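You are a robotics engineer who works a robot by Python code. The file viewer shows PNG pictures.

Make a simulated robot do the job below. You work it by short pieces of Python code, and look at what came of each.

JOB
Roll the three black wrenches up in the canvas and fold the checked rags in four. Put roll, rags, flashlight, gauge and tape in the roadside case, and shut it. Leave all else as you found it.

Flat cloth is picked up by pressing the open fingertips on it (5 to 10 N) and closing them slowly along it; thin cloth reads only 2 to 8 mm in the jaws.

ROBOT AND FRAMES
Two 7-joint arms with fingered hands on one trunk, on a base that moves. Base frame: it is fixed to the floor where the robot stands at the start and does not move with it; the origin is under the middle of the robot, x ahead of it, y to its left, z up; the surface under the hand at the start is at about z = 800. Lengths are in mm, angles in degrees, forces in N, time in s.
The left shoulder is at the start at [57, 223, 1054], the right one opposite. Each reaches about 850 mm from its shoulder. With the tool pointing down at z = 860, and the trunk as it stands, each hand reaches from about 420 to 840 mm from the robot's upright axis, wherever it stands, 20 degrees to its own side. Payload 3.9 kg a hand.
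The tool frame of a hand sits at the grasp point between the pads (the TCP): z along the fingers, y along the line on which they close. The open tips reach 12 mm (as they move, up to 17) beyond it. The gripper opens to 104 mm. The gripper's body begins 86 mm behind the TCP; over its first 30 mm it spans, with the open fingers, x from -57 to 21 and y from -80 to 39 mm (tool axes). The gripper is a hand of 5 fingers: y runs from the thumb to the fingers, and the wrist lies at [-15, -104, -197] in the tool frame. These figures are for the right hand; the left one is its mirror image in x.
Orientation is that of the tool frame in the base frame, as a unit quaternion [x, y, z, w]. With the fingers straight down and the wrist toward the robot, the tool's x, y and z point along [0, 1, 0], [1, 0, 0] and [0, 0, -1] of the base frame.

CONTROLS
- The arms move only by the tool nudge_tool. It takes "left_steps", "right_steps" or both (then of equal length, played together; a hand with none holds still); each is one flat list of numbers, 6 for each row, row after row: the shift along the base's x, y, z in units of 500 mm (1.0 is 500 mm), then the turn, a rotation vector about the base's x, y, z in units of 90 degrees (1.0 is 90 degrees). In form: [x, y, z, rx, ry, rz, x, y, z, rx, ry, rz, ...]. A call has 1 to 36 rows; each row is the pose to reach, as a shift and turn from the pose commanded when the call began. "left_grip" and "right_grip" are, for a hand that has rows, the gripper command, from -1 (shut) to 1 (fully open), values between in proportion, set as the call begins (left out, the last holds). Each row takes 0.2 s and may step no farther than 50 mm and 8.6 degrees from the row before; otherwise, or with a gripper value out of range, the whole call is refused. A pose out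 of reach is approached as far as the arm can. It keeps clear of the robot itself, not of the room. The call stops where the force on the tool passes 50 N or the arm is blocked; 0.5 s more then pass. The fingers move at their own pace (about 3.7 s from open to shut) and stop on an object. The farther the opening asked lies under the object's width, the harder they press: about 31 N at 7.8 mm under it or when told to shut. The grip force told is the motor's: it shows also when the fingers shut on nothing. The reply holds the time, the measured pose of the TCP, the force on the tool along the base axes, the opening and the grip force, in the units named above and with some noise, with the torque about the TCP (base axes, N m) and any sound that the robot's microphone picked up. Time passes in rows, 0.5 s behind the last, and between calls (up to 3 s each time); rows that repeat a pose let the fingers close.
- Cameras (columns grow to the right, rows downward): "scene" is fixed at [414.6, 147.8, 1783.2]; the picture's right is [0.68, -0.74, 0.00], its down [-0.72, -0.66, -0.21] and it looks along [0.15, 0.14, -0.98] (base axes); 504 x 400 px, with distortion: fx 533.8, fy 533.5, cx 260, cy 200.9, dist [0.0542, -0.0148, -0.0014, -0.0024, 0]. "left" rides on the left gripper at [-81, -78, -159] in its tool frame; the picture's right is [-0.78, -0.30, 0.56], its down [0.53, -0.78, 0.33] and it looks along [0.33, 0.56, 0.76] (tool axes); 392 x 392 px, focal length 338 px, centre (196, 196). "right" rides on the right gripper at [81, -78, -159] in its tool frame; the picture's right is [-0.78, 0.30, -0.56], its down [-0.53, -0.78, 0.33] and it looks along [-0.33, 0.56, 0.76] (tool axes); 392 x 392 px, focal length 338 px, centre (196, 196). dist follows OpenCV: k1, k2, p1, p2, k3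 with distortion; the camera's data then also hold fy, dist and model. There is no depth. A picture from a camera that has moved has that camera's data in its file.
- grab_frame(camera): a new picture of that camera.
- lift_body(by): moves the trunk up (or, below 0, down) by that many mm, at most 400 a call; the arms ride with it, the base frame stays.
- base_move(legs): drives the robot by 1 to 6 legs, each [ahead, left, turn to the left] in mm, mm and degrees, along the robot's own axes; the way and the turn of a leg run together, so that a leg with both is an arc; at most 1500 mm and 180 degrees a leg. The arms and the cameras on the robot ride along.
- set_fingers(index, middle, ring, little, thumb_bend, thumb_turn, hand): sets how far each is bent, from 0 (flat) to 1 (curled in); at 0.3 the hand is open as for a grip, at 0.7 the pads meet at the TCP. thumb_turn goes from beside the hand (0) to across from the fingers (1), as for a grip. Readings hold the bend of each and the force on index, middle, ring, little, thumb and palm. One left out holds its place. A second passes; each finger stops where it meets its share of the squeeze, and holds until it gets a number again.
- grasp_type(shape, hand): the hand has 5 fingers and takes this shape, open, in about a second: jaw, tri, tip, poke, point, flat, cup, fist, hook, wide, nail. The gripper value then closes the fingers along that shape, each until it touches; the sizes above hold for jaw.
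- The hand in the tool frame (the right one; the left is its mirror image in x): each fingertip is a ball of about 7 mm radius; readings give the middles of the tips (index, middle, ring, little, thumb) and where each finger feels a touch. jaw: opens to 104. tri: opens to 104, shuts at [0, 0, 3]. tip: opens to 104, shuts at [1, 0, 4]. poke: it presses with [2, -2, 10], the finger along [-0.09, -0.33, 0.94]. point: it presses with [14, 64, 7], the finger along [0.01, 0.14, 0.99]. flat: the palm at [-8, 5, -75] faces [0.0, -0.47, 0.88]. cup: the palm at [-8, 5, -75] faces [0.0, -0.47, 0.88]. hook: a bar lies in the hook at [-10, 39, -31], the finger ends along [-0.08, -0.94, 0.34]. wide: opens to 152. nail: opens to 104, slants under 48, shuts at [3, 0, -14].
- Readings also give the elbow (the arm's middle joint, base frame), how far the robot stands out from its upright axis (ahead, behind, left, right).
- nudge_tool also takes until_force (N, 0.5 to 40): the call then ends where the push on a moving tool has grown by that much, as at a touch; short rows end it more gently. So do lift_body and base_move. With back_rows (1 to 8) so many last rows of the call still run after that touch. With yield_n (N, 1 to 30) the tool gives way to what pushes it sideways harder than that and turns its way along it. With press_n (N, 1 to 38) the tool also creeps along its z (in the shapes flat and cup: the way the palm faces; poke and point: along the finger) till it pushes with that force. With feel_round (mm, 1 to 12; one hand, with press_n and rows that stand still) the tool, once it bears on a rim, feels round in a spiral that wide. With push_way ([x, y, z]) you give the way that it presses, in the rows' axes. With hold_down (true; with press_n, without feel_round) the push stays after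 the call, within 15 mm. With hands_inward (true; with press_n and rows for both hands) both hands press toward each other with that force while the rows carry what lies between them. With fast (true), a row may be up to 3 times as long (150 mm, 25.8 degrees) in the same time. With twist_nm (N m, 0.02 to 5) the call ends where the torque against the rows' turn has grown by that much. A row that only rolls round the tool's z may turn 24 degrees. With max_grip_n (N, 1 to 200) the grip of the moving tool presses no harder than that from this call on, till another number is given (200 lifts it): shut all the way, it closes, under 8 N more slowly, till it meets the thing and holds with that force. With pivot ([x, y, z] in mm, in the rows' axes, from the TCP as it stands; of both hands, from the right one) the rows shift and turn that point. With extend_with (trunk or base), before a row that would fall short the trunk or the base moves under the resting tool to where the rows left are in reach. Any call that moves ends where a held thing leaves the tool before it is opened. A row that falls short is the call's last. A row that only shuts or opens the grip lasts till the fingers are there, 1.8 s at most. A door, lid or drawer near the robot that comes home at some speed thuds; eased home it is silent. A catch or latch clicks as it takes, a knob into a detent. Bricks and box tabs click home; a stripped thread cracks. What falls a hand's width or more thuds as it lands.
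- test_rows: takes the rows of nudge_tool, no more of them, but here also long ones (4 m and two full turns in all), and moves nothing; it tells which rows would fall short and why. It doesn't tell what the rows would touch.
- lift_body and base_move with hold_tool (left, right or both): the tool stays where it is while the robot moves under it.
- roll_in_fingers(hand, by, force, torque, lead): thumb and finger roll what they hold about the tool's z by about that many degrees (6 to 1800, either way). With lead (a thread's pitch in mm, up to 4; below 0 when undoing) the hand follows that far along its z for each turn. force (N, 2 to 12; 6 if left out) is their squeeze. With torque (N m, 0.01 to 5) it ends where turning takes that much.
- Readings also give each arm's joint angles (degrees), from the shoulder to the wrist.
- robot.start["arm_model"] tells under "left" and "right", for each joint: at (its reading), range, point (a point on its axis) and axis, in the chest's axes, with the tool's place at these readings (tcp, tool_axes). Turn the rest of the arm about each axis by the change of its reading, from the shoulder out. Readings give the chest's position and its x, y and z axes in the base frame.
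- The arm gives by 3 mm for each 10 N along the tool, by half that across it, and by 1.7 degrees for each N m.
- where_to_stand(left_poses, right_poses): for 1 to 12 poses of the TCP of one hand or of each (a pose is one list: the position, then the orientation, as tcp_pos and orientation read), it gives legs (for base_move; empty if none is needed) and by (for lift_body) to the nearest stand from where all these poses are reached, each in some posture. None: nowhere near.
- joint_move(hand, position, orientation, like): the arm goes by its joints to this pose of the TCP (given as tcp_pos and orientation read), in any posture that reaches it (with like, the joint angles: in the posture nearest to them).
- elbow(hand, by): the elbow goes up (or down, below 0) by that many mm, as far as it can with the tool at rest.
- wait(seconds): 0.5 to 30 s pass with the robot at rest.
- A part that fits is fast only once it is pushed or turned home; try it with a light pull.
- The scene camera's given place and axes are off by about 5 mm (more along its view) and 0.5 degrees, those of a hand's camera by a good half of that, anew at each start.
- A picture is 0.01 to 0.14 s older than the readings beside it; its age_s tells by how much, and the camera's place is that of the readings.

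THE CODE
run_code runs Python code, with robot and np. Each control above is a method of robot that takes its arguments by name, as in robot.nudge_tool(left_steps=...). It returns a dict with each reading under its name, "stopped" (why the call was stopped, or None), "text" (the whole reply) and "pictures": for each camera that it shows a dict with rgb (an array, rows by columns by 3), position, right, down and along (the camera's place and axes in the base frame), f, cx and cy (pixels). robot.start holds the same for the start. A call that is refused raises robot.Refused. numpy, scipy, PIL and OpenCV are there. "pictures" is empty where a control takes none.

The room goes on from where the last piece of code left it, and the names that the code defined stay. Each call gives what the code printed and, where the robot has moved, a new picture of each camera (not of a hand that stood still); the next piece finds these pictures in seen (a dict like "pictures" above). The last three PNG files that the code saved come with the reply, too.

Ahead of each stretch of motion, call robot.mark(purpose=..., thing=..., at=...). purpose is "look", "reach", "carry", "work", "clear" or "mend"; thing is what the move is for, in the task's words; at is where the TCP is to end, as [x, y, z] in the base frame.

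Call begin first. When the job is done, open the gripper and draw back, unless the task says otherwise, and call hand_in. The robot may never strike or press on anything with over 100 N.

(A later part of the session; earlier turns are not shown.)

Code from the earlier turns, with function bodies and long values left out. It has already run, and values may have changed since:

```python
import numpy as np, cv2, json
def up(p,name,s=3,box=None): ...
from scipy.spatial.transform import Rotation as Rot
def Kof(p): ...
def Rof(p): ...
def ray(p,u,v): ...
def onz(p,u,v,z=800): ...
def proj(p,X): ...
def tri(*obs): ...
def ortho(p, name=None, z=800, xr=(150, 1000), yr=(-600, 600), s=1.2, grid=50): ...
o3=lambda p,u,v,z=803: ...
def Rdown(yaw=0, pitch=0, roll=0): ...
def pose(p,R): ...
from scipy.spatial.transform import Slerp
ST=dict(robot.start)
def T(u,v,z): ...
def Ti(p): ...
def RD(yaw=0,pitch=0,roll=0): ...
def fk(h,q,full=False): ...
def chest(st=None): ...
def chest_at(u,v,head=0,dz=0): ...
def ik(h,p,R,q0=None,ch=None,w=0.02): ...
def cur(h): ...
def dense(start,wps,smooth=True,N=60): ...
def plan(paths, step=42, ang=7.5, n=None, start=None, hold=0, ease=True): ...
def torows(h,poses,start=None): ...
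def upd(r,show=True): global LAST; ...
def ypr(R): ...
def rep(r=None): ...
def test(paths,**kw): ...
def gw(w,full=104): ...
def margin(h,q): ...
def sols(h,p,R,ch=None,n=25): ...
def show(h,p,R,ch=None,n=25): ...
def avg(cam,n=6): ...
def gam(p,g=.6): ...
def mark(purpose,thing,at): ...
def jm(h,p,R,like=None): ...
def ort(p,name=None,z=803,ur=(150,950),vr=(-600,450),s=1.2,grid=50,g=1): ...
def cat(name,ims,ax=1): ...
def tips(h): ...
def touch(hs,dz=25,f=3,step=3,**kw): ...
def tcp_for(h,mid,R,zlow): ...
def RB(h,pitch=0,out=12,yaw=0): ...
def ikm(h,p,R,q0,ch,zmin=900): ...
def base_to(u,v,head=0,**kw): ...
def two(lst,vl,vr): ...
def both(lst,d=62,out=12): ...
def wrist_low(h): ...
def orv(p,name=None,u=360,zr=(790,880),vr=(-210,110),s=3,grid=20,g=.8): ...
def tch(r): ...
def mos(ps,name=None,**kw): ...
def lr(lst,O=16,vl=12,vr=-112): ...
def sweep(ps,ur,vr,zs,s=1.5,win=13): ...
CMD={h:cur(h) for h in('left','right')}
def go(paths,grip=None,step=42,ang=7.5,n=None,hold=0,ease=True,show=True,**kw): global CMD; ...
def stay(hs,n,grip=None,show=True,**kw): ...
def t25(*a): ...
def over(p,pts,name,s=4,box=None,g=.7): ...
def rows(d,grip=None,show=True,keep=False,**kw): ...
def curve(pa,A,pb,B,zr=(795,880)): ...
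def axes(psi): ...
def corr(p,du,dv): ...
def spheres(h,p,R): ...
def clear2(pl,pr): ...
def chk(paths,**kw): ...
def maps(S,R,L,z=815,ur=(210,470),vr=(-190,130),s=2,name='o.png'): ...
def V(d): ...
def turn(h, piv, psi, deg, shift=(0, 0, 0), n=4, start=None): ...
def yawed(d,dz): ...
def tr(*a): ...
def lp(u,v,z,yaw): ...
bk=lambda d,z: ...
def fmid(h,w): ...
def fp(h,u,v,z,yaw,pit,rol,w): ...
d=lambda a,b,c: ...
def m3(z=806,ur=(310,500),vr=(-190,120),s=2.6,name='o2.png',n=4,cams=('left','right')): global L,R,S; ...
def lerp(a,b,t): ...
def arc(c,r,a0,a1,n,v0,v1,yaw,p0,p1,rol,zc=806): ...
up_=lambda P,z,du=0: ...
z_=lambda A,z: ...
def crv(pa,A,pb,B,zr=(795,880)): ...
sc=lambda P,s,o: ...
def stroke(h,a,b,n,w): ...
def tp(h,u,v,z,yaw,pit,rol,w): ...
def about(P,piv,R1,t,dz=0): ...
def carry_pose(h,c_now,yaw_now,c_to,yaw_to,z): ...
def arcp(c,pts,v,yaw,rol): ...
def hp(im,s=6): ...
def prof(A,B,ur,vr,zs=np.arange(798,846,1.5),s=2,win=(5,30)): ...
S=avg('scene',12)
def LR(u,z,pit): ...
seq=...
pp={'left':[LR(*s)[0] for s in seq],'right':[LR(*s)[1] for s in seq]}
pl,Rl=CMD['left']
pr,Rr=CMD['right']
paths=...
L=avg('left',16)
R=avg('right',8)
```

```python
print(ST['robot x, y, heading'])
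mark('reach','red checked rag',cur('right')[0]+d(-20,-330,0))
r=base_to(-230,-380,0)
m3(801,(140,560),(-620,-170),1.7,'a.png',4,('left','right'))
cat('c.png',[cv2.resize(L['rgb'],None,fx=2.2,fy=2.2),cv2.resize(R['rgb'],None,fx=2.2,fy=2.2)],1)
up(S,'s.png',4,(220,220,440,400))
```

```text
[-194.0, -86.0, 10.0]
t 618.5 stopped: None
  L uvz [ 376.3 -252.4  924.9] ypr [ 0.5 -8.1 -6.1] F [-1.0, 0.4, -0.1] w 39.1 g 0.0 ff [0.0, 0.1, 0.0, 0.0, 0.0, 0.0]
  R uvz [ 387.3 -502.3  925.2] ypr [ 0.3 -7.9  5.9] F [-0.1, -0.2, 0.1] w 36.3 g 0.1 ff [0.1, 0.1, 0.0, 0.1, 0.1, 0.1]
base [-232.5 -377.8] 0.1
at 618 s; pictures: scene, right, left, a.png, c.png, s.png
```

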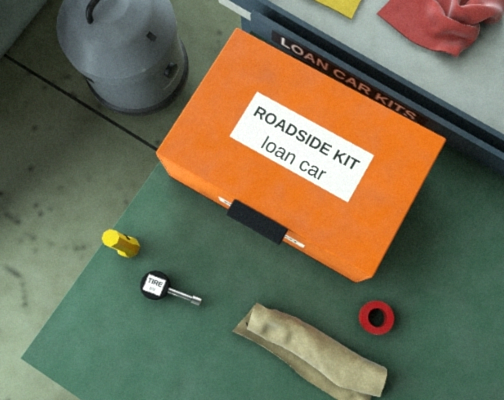

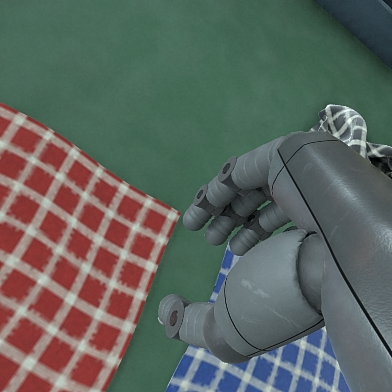

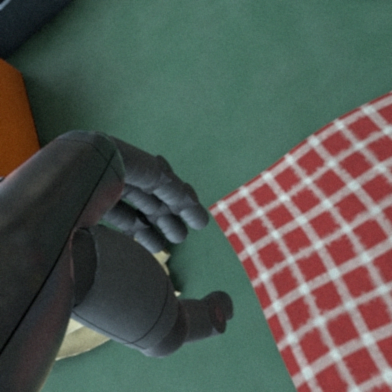

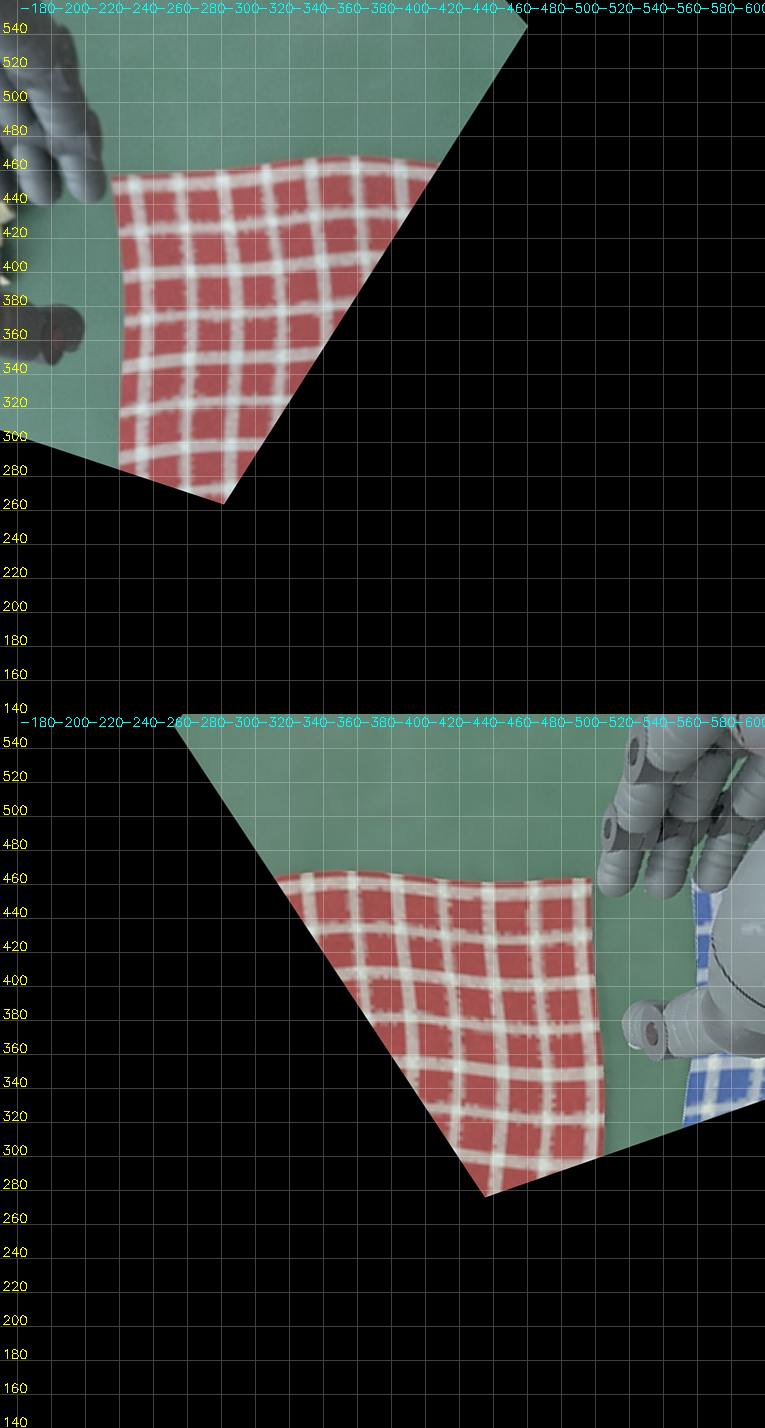

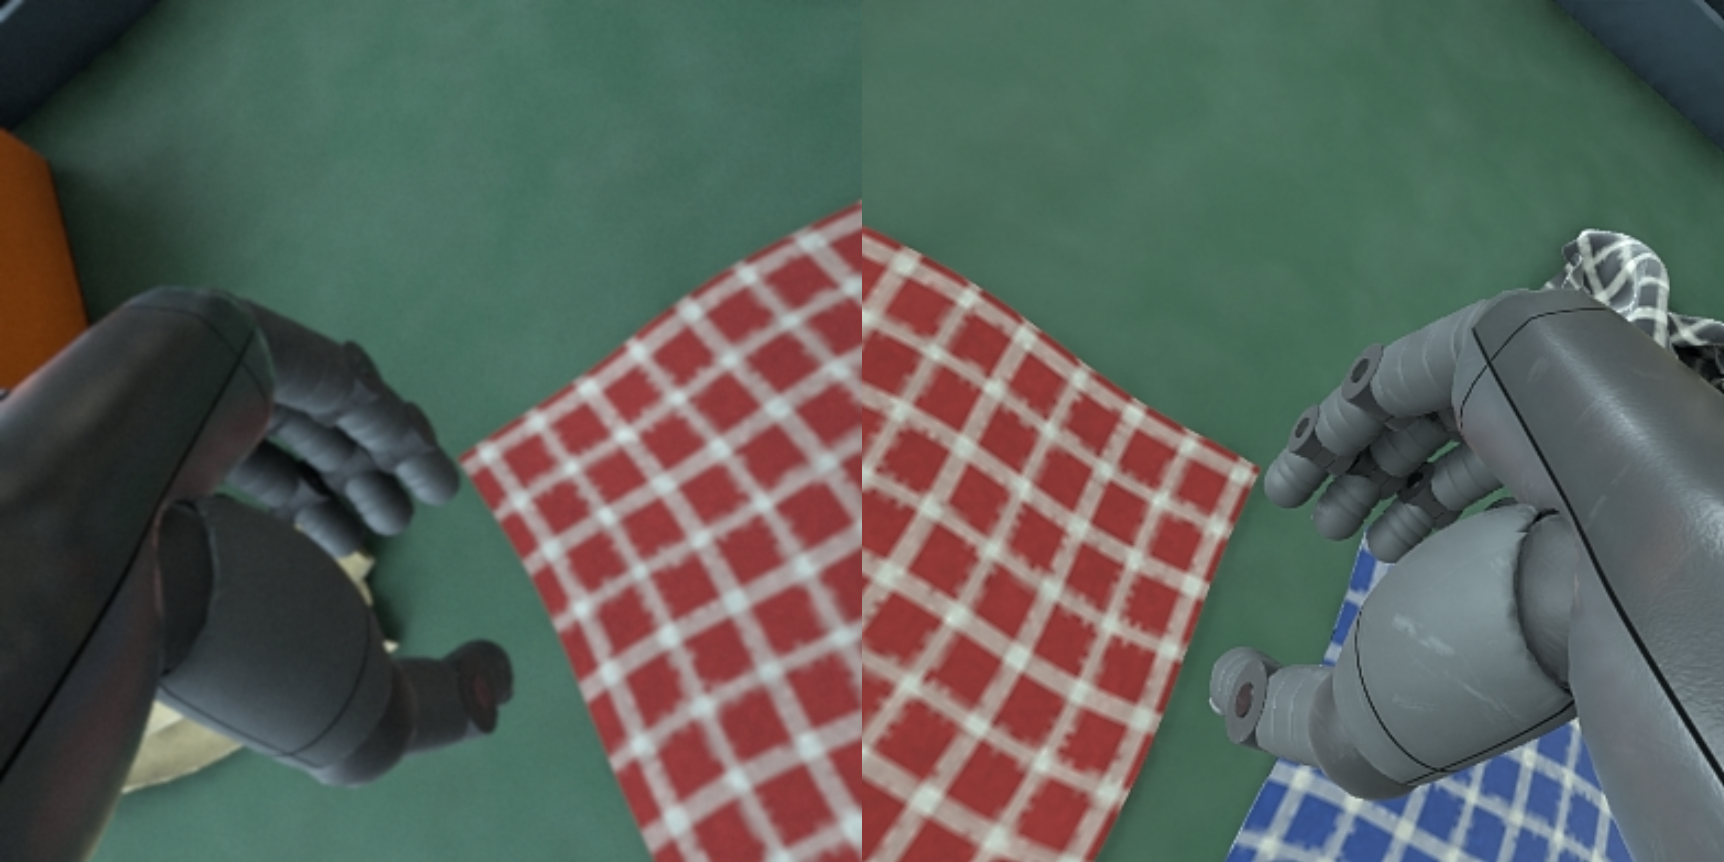

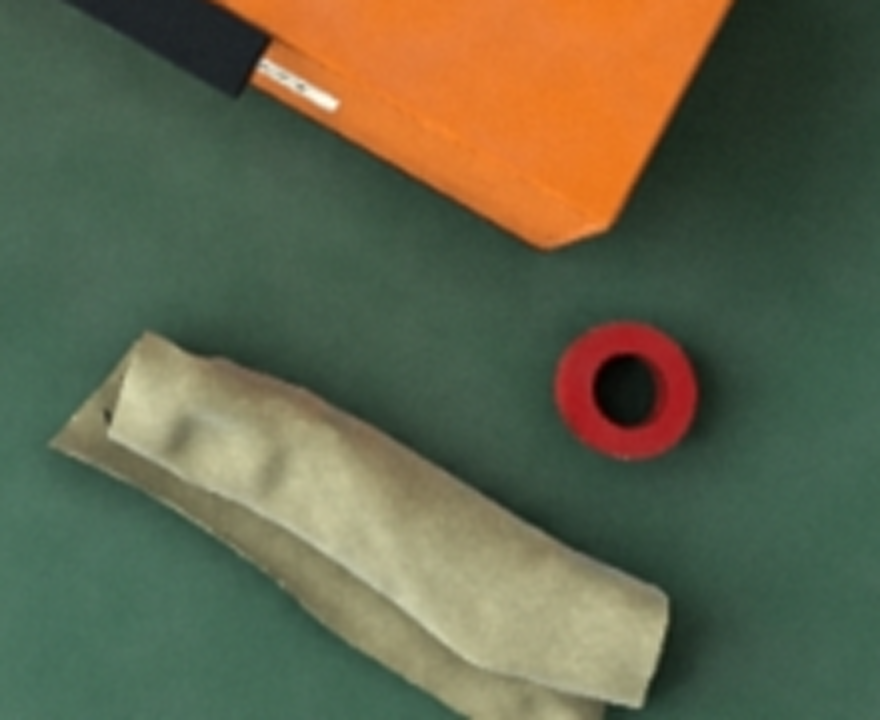

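```python
for h in('left','right'): CMD[h]=cur(h)
PL=tp('left',172,-240,850,0,1,-3,22);PR=tp('right',176,-487,850,0,1,3,22)
paths={'left':[(T(270,-243,900),RD(0,-3,-4)),PL],'right':[(T(278,-492,900),RD(0,-3,4)),PR]}
chk(paths)
mark('reach','near corners of the red checked rag',PR[0])
r=go(paths,grip={'left':gw(22),'right':gw(22)})
print(tips('left').round(1));print(tips('right').round(1))
m3(801,(130,330),(-560,-170),2.8,'a.png',4,('left','right'))
cat('c.png',[cv2.resize(L['rgb'],None,fx=2.2,fy=2.2),cv2.resize(R['rgb'],None,fx=2.2,fy=2.2)],1)
```

```text
cam/body clearance [(69, 220), (64, 217), (59, 212), (55, 208), (52, 203), (50, 202)]
6 rows: every row is in reach
t 620.1 stopped: None
  L uvz [ 190.5 -238.7  853. ] ypr [ 0.1  1.1 -2.9] F [-0.8, 0.7, 0.1] w 21.4 g 0.0 ff [0.0, 0.0, 0.1, 0.0, 0.1, 0.1]
  R uvz [ 195.2 -485.9  853.4] ypr [0.1 1.  2.8] F [0.1, -0.3, 0.5] w 20.8 g 0.0 ff [0.1, 0.0, 0.0, 0.0, 0.1, 0.0]
   ["left joints allow a turn about the tool's z of: [250.0, -80.0]", "right joints allow a turn about the tool's z of: [80.0, -250.0]"]
[[ 208.6 -245.3  849.9]
 [ 208.  -227.6  849.4]
 [ 208.5 -211.8  850.9]
 [ 210.5 -195.4  862.9]
 [ 171.6 -238.4  849.4]]
[[ 213.3 -479.8  850.4]
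 [ 213.2 -496.8  848.8]
 [ 214.5 -512.8  852.3]
 [ 215.3 -529.8  863.9]
 [ 176.7 -485.9  850. ]]
at 620 s; pictures: scene, right, left, a.png, c.png
```

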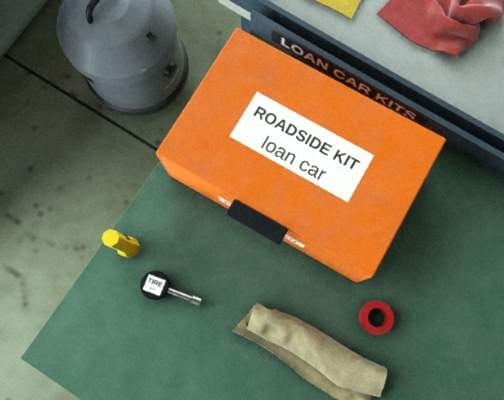

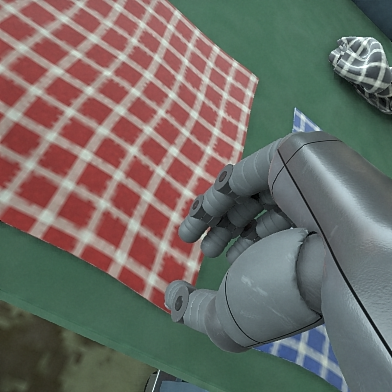

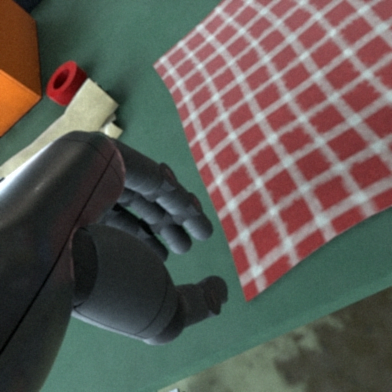

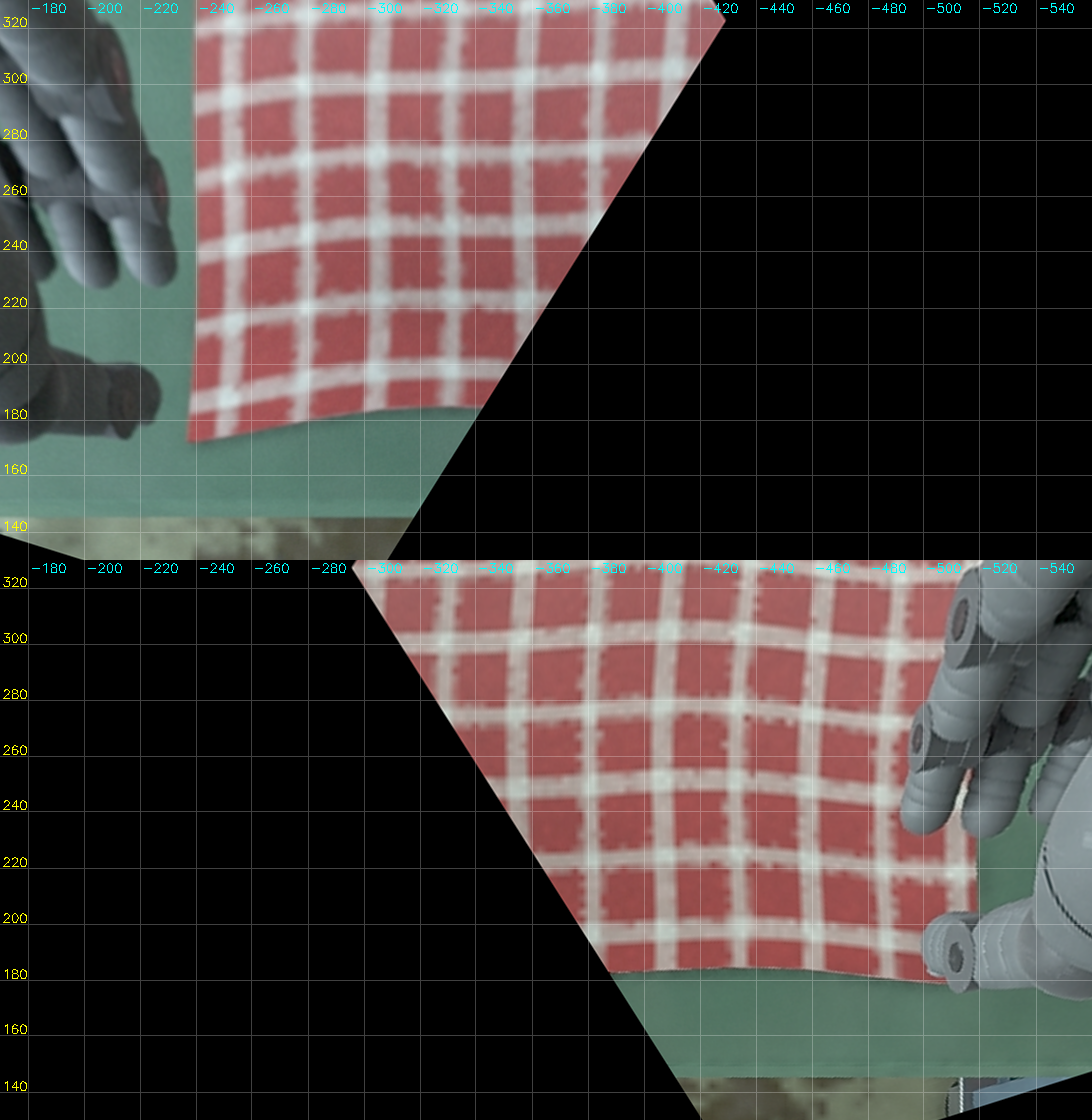

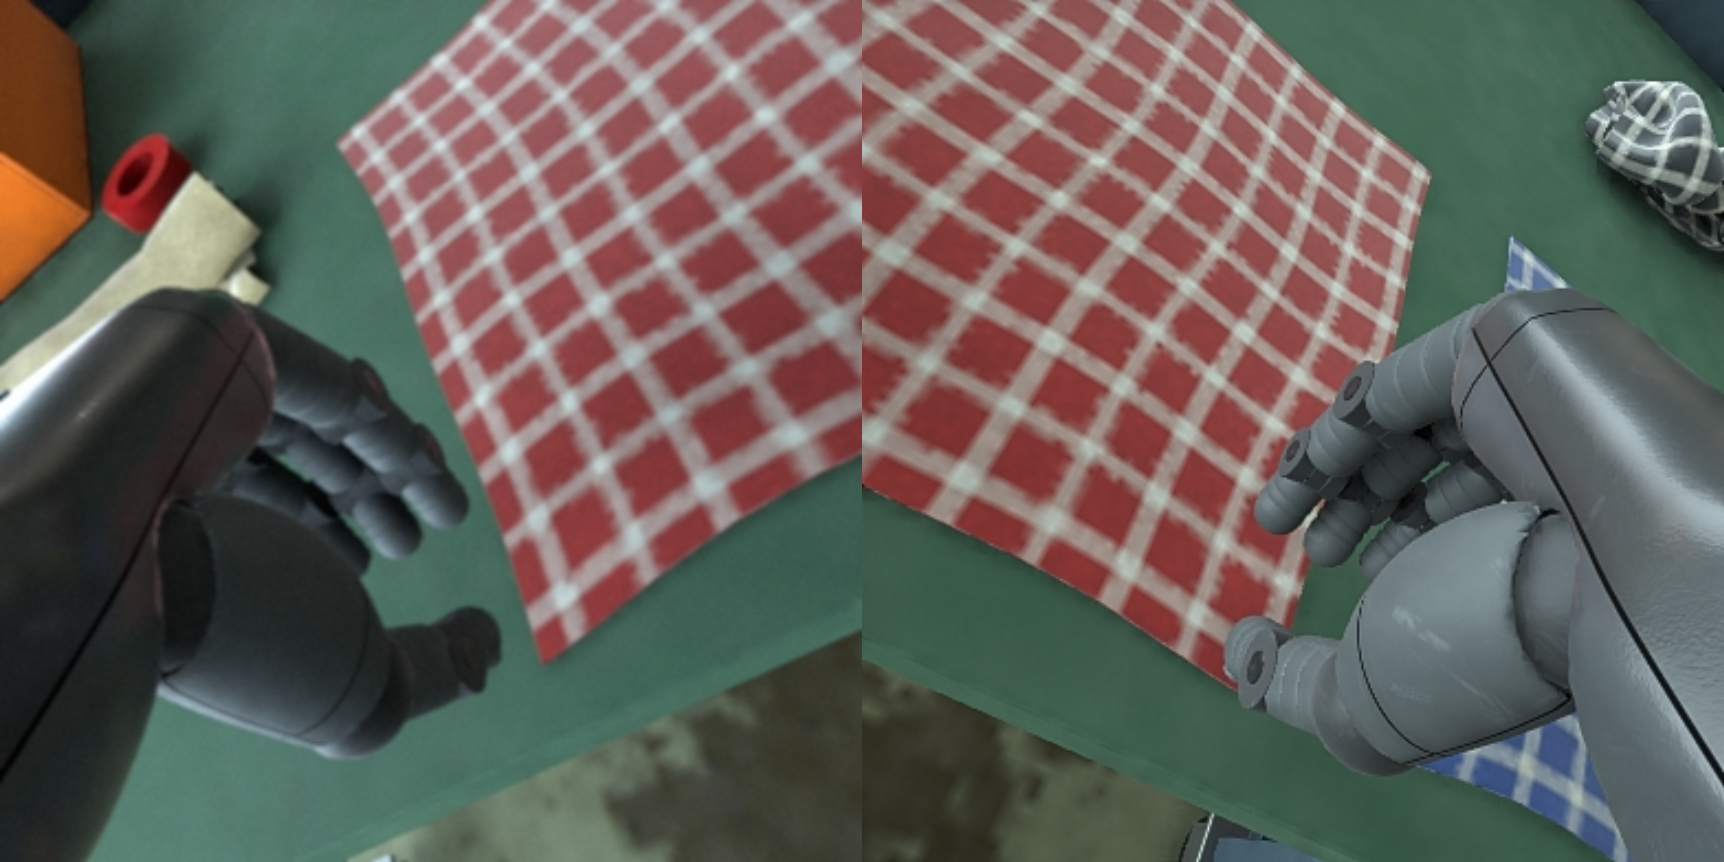

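```python
PL=tp('left',174,-256,808.5,2,1,-1.5,21);PR=tp('right',178,-501,808.5,-2,1,1.5,21)
paths={'left':[PL],'right':[PR]}
chk(paths)
mark('reach','near corners of the red checked rag',PR[0])
r=go(paths,step=20)
r=stay(['left','right'],2,None,press_n=7,show=False)
print(tips('left').round(1));print(tips('right').round(1))
mark('work','near corners of the red checked rag',PR[0])
r=stay(['left','right'],6,-1,press_n=7,max_grip_n=200)
m3(803,(130,330),(-560,-170),2.8,'a.png',3,('left','right'))
cat('c.png',[cv2.resize(L['rgb'],None,fx=2.2,fy=2.2),cv2.resize(R['rgb'],None,fx=2.2,fy=2.2)],1)
```

```text
cam/body clearance [(42, 192), (35, 183)]
2 rows: every row is in reach
t 621.2 stopped: None
  L uvz [ 192.5 -256.2  812.7] ypr [ 1.7  1.2 -1.7] F [-0.4, 0.8, 2.6] w 22.1 g 0.1 ff [0.1, 0.0, 0.0, 0.1, 1.1, 0.1]
  R uvz [ 196.  -502.1  812.4] ypr [-1.8  1.2  1.8] F [0.8, 0.1, 3.8] w 21.0 g 0.1 ff [0.0, 0.0, 0.0, 0.0, 0.9, 0.0]
   ["left joints allow a turn about the tool's z of: [60.0, -80.0]", "right joints allow a turn about the tool's z of: [80.0, -60.0]"]
[[ 211.  -262.6  809.3]
 [ 210.  -244.9  809.1]
 [ 209.9 -229.1  810.9]
 [ 211.5 -213.   823.2]
 [ 173.8 -256.   810.2]]
[[ 214.9 -496.7  809.2]
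 [ 213.6 -513.5  807.8]
 [ 215.  -529.6  811.7]
 [ 215.2 -546.5  823.6]
 [ 178.2 -501.5  808.7]]
t 625.0 stopped: None
  L uvz [ 193.4 -256.7  812.3] ypr [ 1.7  1.4 -1.8] F [-0.3, 1.5, 7.0] w 0.0 g 31.2 ff [0.0, 0.0, 0.0, 0.1, 0.0, 0.0]
  R uvz [ 196.8 -502.8  811.7] ypr [-1.8  1.3  1.7] F [-0.3, -1.5, 8.0] w 0.0 g 30.8 ff [0.1, 0.0, 0.0, 0.0, 0.1, 0.0]
   ["left joints allow a turn about the tool's z of: [60.0, -80.0]", "right joints allow a turn about the tool's z of: [80.0, -60.0]"]
at 627 s; pictures: scene, right, left, a.png, c.png
```

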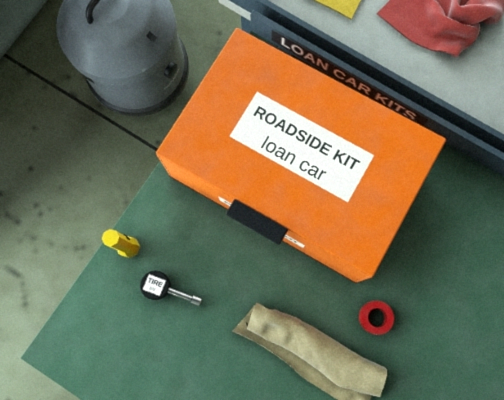

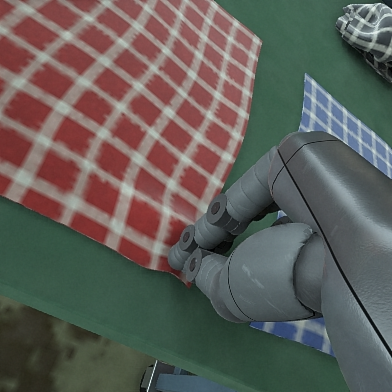

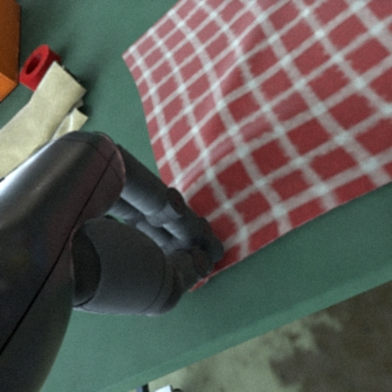

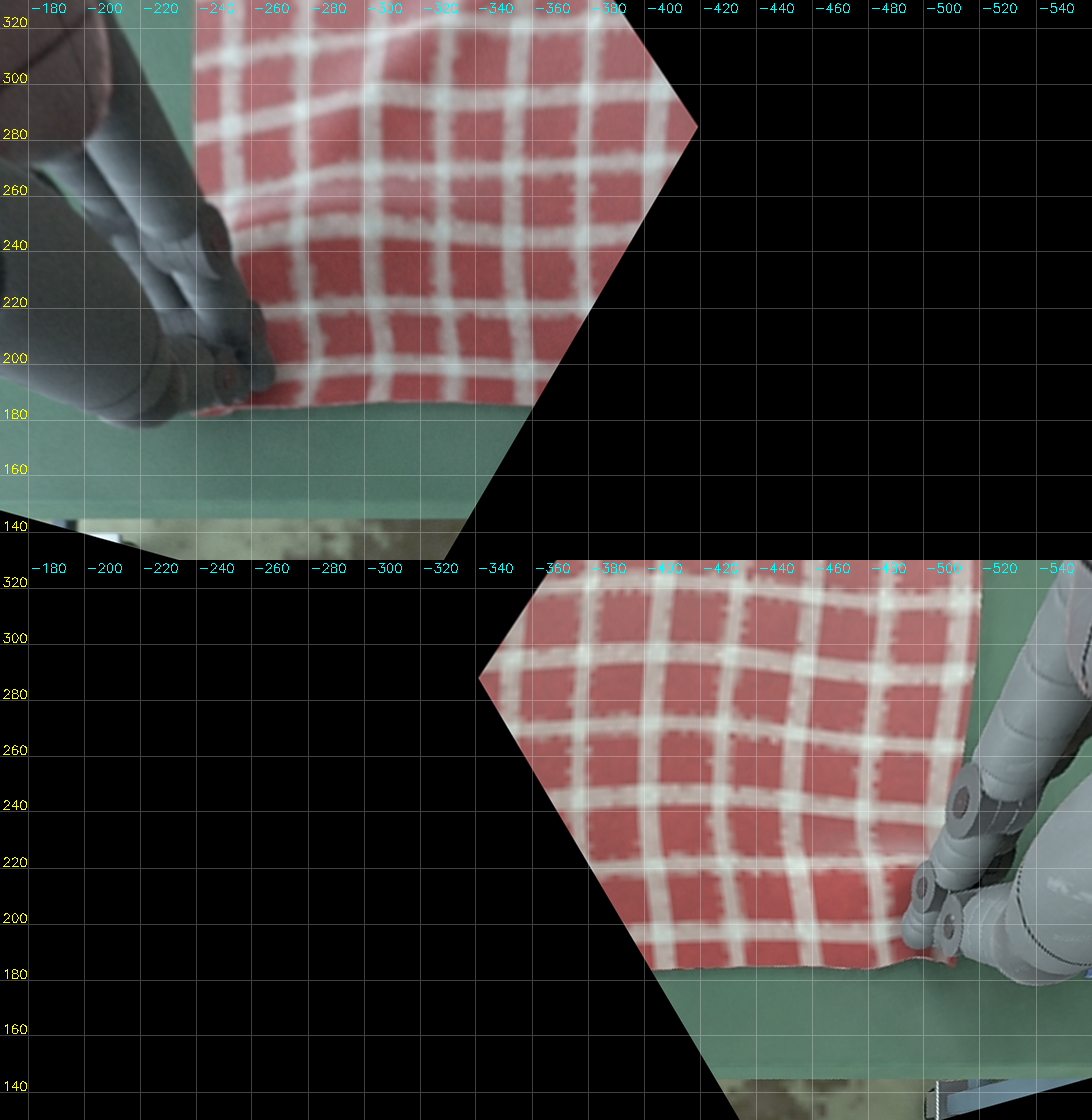

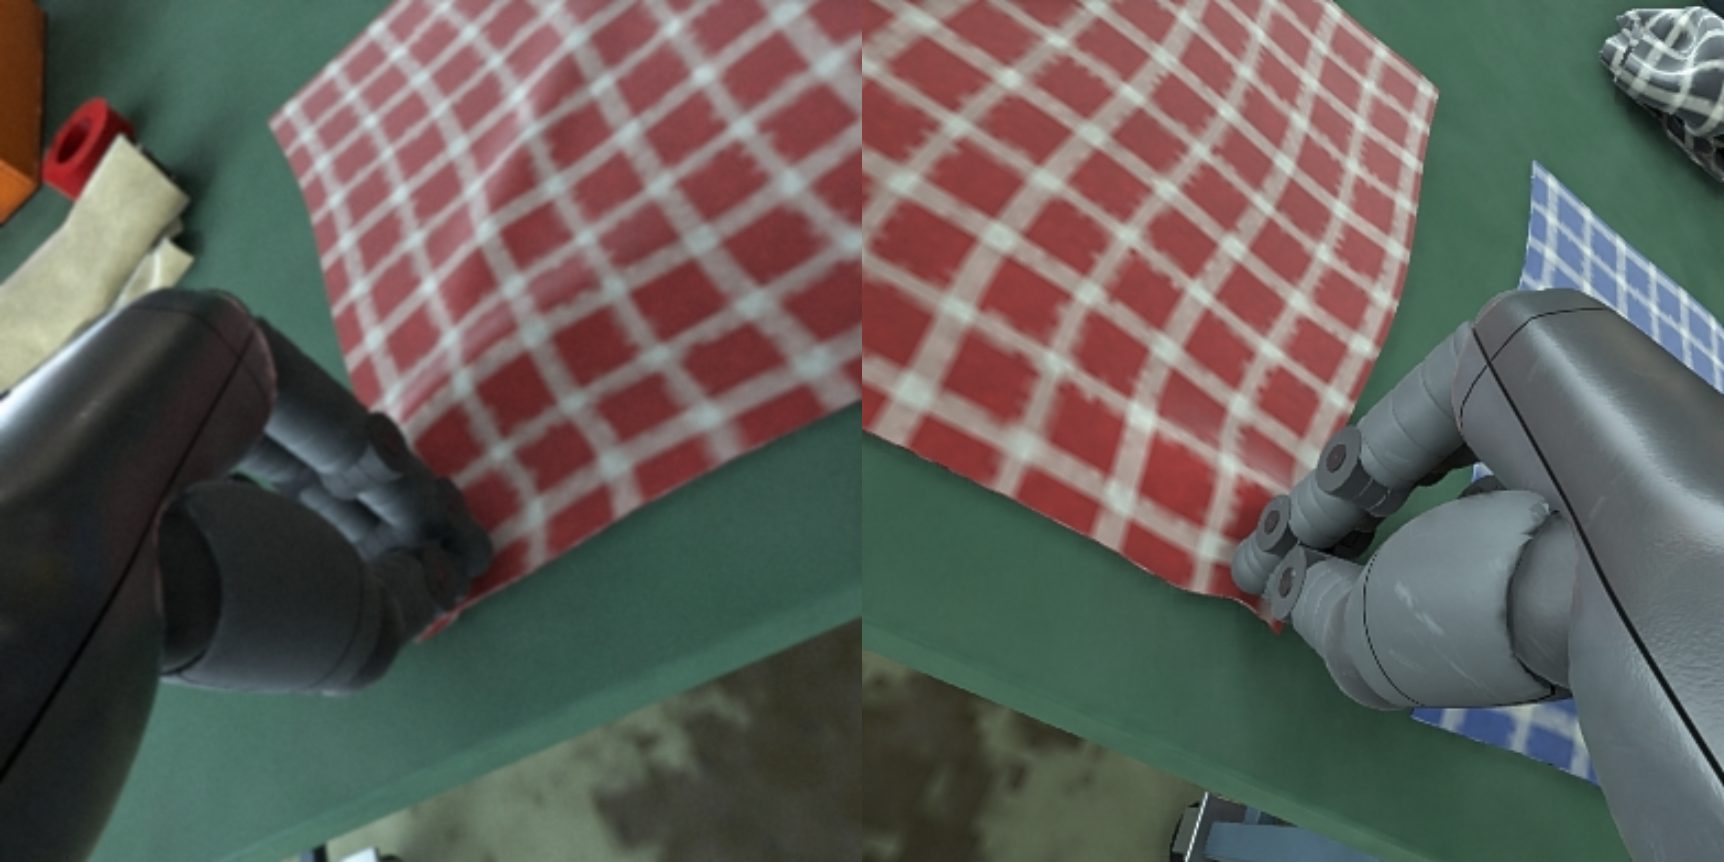

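```python
for h in('left','right'): CMD[h]=cur(h)
mark('work','red checked rag, first fold',T(440,-502,822))
paths={'left':[(T(196,-258,826),RD(2,0,-2)),(T(212,-259,858),RD(2,-2,-2))],'right':[(T(199,-501,826),RD(-2,0,2)),(T(216,-500,858),RD(-2,-2,2))]}
r=go(paths,step=18)
R=avg('right',3);L=avg('left',3)
cat('c.png',[cv2.resize(L['rgb'],None,fx=2.2,fy=2.2),cv2.resize(R['rgb'],None,fx=2.2,fy=2.2)],1)
```

```text
t 628.9 stopped: None
  L uvz [ 211.5 -258.4  855.4] ypr [ 2.3 -2.2 -1.8] F [-0.7, 0.5, -0.2] w 0.0 g 16.5 ff [0.0, 0.0, 0.0, 0.0, 0.0, 0.0]
  R uvz [ 215.  -499.7  855.7] ypr [-2.5 -2.3  1.8] F [0.0, -0.2, 0.2] w 0.0 g 7.5 ff [0.0, 0.0, 0.0, 0.0, 0.1, 0.0]
   ["left joints allow a turn about the tool's z of: [240.0, -90.0]", "right joints allow a turn about the tool's z of: [90.0, -240.0]"]
at 629 s; pictures: scene, right, left, c.png
```

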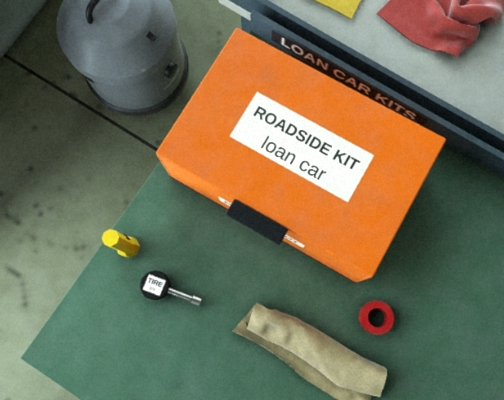

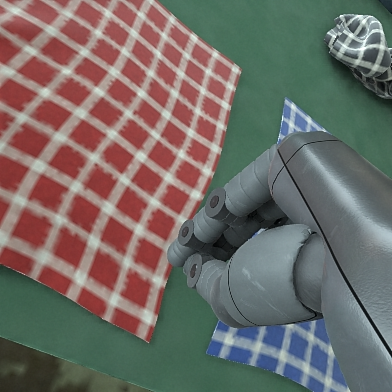

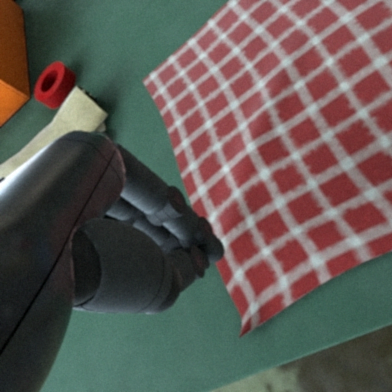

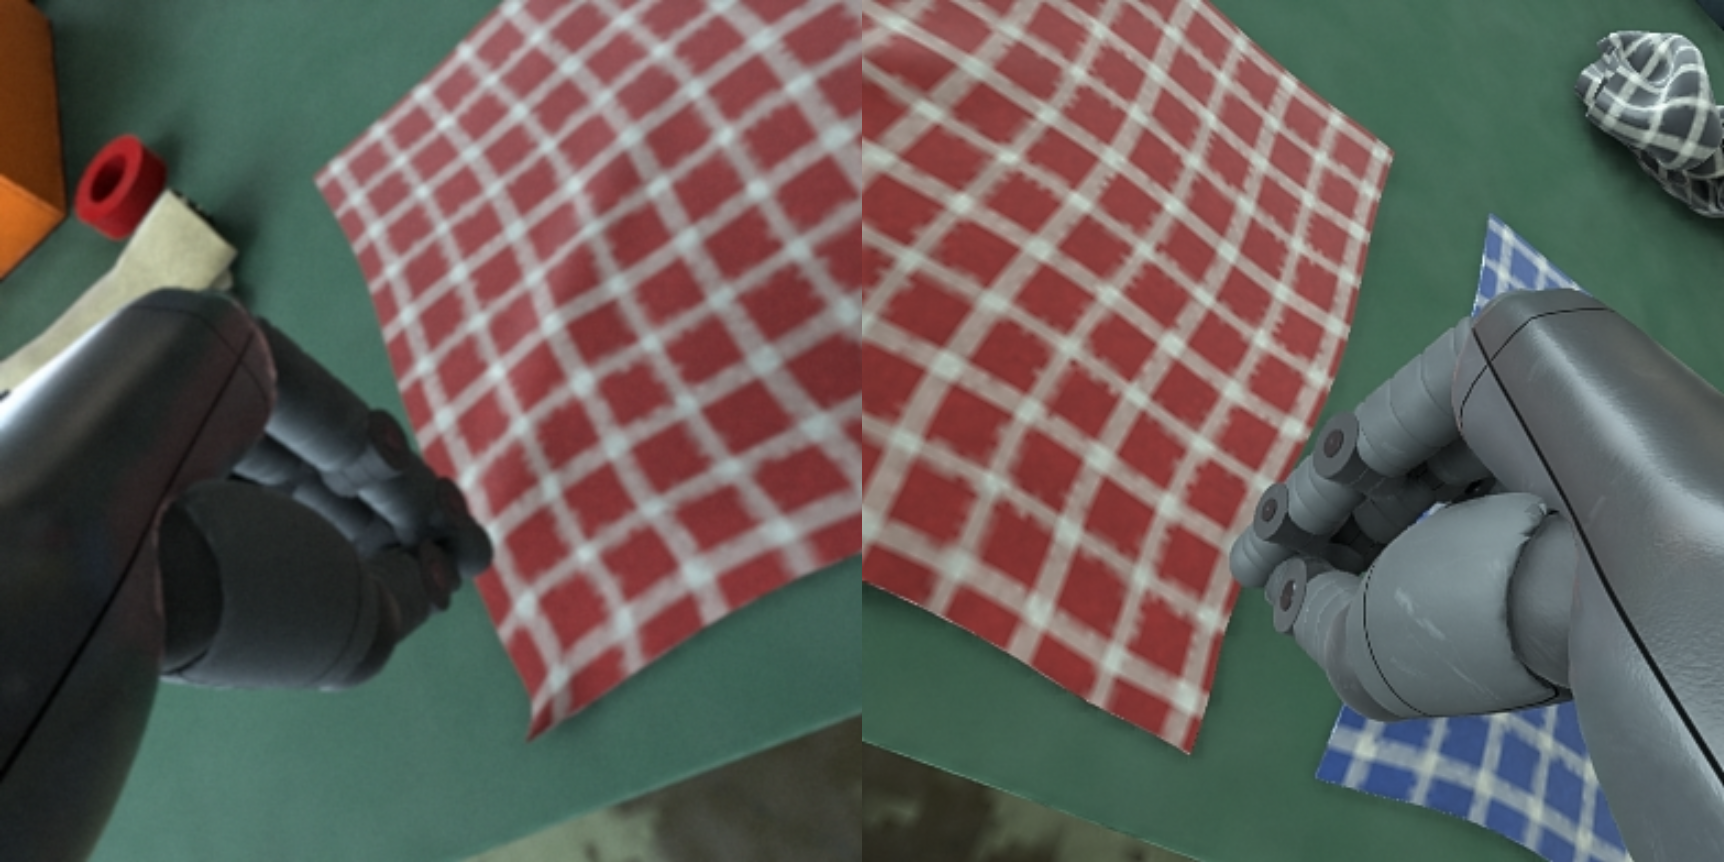

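```python
cat('a.png',[ort(L,None,z=802,ur=(150,480),vr=(-560,-200),s=2.2,g=.8,grid=20),ort(R,None,z=802,ur=(150,480),vr=(-560,-200),s=2.2,g=.8,grid=20)],1)
print(Ti(onz(L,529/2.2,741/2.2,802)),Ti(onz(L,316/2.2,181/2.2,802)),Ti(onz(R,(1190-862)/2.2,754/2.2,802)),Ti(onz(R,(1393-862)/2.2,152/2.2,802)))
```

```text
[ 171.9 -242.8  802. ] [ 440.5 -232.8  802. ] [ 173.4 -515.5  802. ] [ 455.9 -513.2  802. ]
at 629 s; pictures: a.png
```

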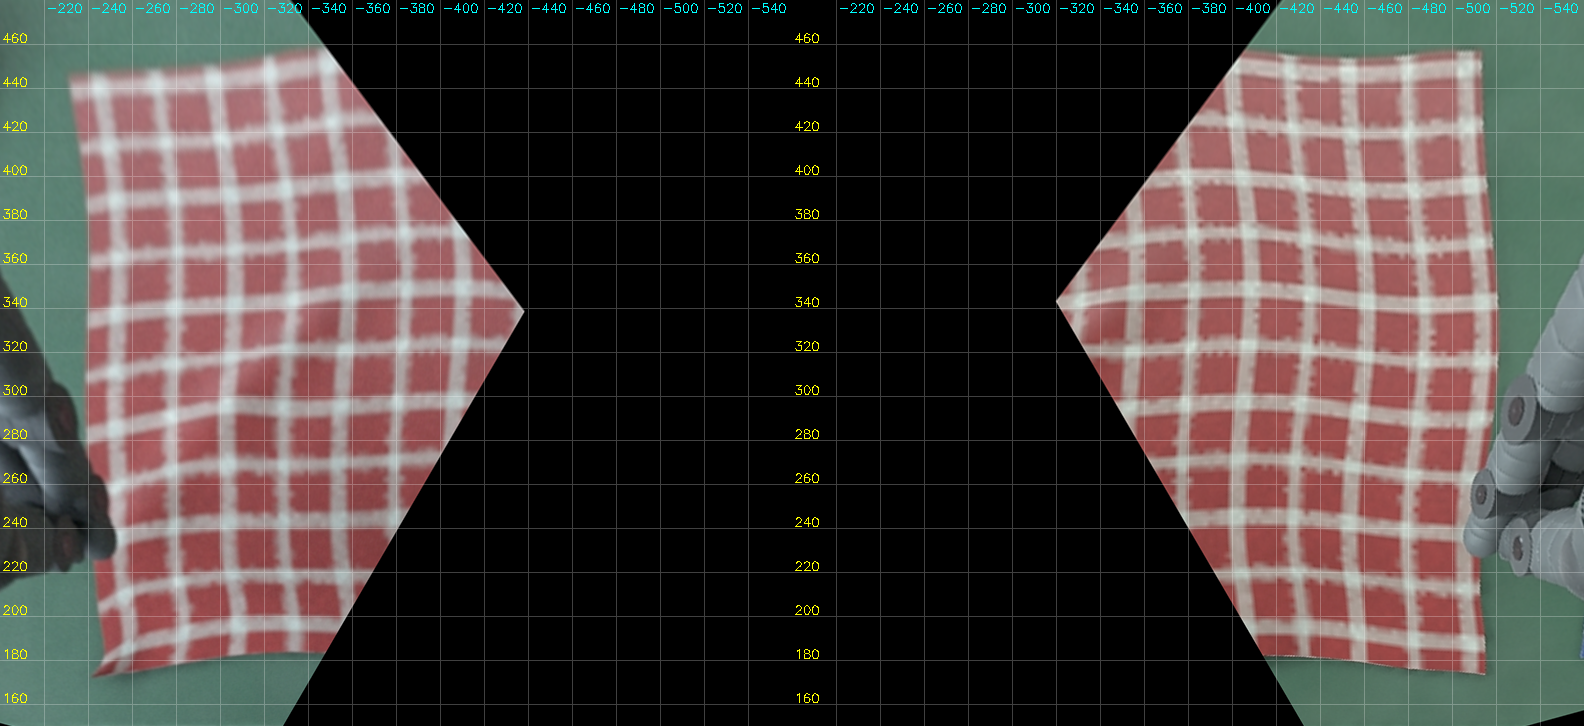

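```python
PL=tp('left',183,-262,808.5,1,0.5,-3,42);PR=tp('right',181,-497,808.5,-1,0.5,3,42)
for h in('left','right'): CMD[h]=cur(h)
mark('mend','near corners of the red checked rag',PR[0])
def desc(h,P,zs): 
    p0,R0=CMD[h];n=len(zs);out=[]
    for i,z in enumerate(zs):
        t=min(1,(i+1)/3);q=p0+(P[0]-p0)*t;q[2]=P[0][2]+z
        out.append((q,Slerp([0,1],Rot.concatenate([R0,P[1]]))(t)))
    return out
zs=(40,35,29,22,15,9,4,0)
r=rows({'left':desc('left',PL,zs),'right':desc('right',PR,zs)},grip={'left':gw(42),'right':gw(42)},keep=True)
r=stay(['left','right'],2,None,press_n=7,show=False)
print(tips('left').round(1));print(tips('right').round(1))
mark('work','near corners of the red checked rag',PR[0])
r=stay(['left','right'],8,-1,press_n=7,max_grip_n=200)
R=avg('right',3);L=avg('left',3)
cat('c.png',[cv2.resize(L['rgb'],None,fx=2.2,fy=2.2),cv2.resize(R['rgb'],None,fx=2.2,fy=2.2)],1)
cat('a.png',[ort(L,None,z=802,ur=(150,480),vr=(-560,-200),s=2.2,g=.8,grid=20),ort(R,None,z=802,ur=(150,480),vr=(-560,-200),s=2.2,g=.8,grid=20)],1)
```

```text
t 631.2 stopped: None
  L uvz [ 212.  -261.4  812.8] ypr [ 0.8  0.6 -2.9] F [-0.9, 0.8, 6.9] w 43.3 g 0.1 ff [0.0, 0.0, 0.1, 0.1, 0.0, 0.0]
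  R uvz [ 210.1 -497.6  812.9] ypr [-0.8  0.7  3.1] F [-0.3, -0.3, 5.1] w 42.0 g 0.1 ff [0.0, 0.1, 0.1, 0.0, 0.1, 0.0]
   ["left joints allow a turn about the tool's z of: [50.0, -90.0]", "right joints allow a turn about the tool's z of: [90.0, -60.0]"]
[[ 240.9 -267.1  809.9]
 [ 239.6 -250.1  808.3]
 [ 239.7 -234.3  811.6]
 [ 241.3 -217.8  823. ]
 [ 182.8 -262.3  810.1]]
[[ 239.8 -491.4  809.6]
 [ 238.3 -509.   808.6]
 [ 240.1 -526.1  811.7]
 [ 241.6 -540.7  822.9]
 [ 181.9 -497.1  810.6]]
t 635.9 stopped: None
  L uvz [ 211.9 -261.6  812.5] ypr [ 0.8  0.6 -3.1] F [-0.7, 0.2, 6.5] w 0.0 g 30.5 ff [0.0, 0.0, 0.0, 0.1, 0.0, 0.0]
  R uvz [ 210.4 -496.5  812.8] ypr [-0.8  0.7  3.1] F [-0.6, 0.3, 6.9] w 0.0 g 31.1 ff [0.0, 0.1, 0.0, 0.0, 0.1, 0.1]
   ["left joints allow a turn about the tool's z of: [50.0, -90.0]", "right joints allow a turn about the tool's z of: [90.0, -60.0]"]
at 636 s; pictures: scene, right, left, c.png, a.png
```

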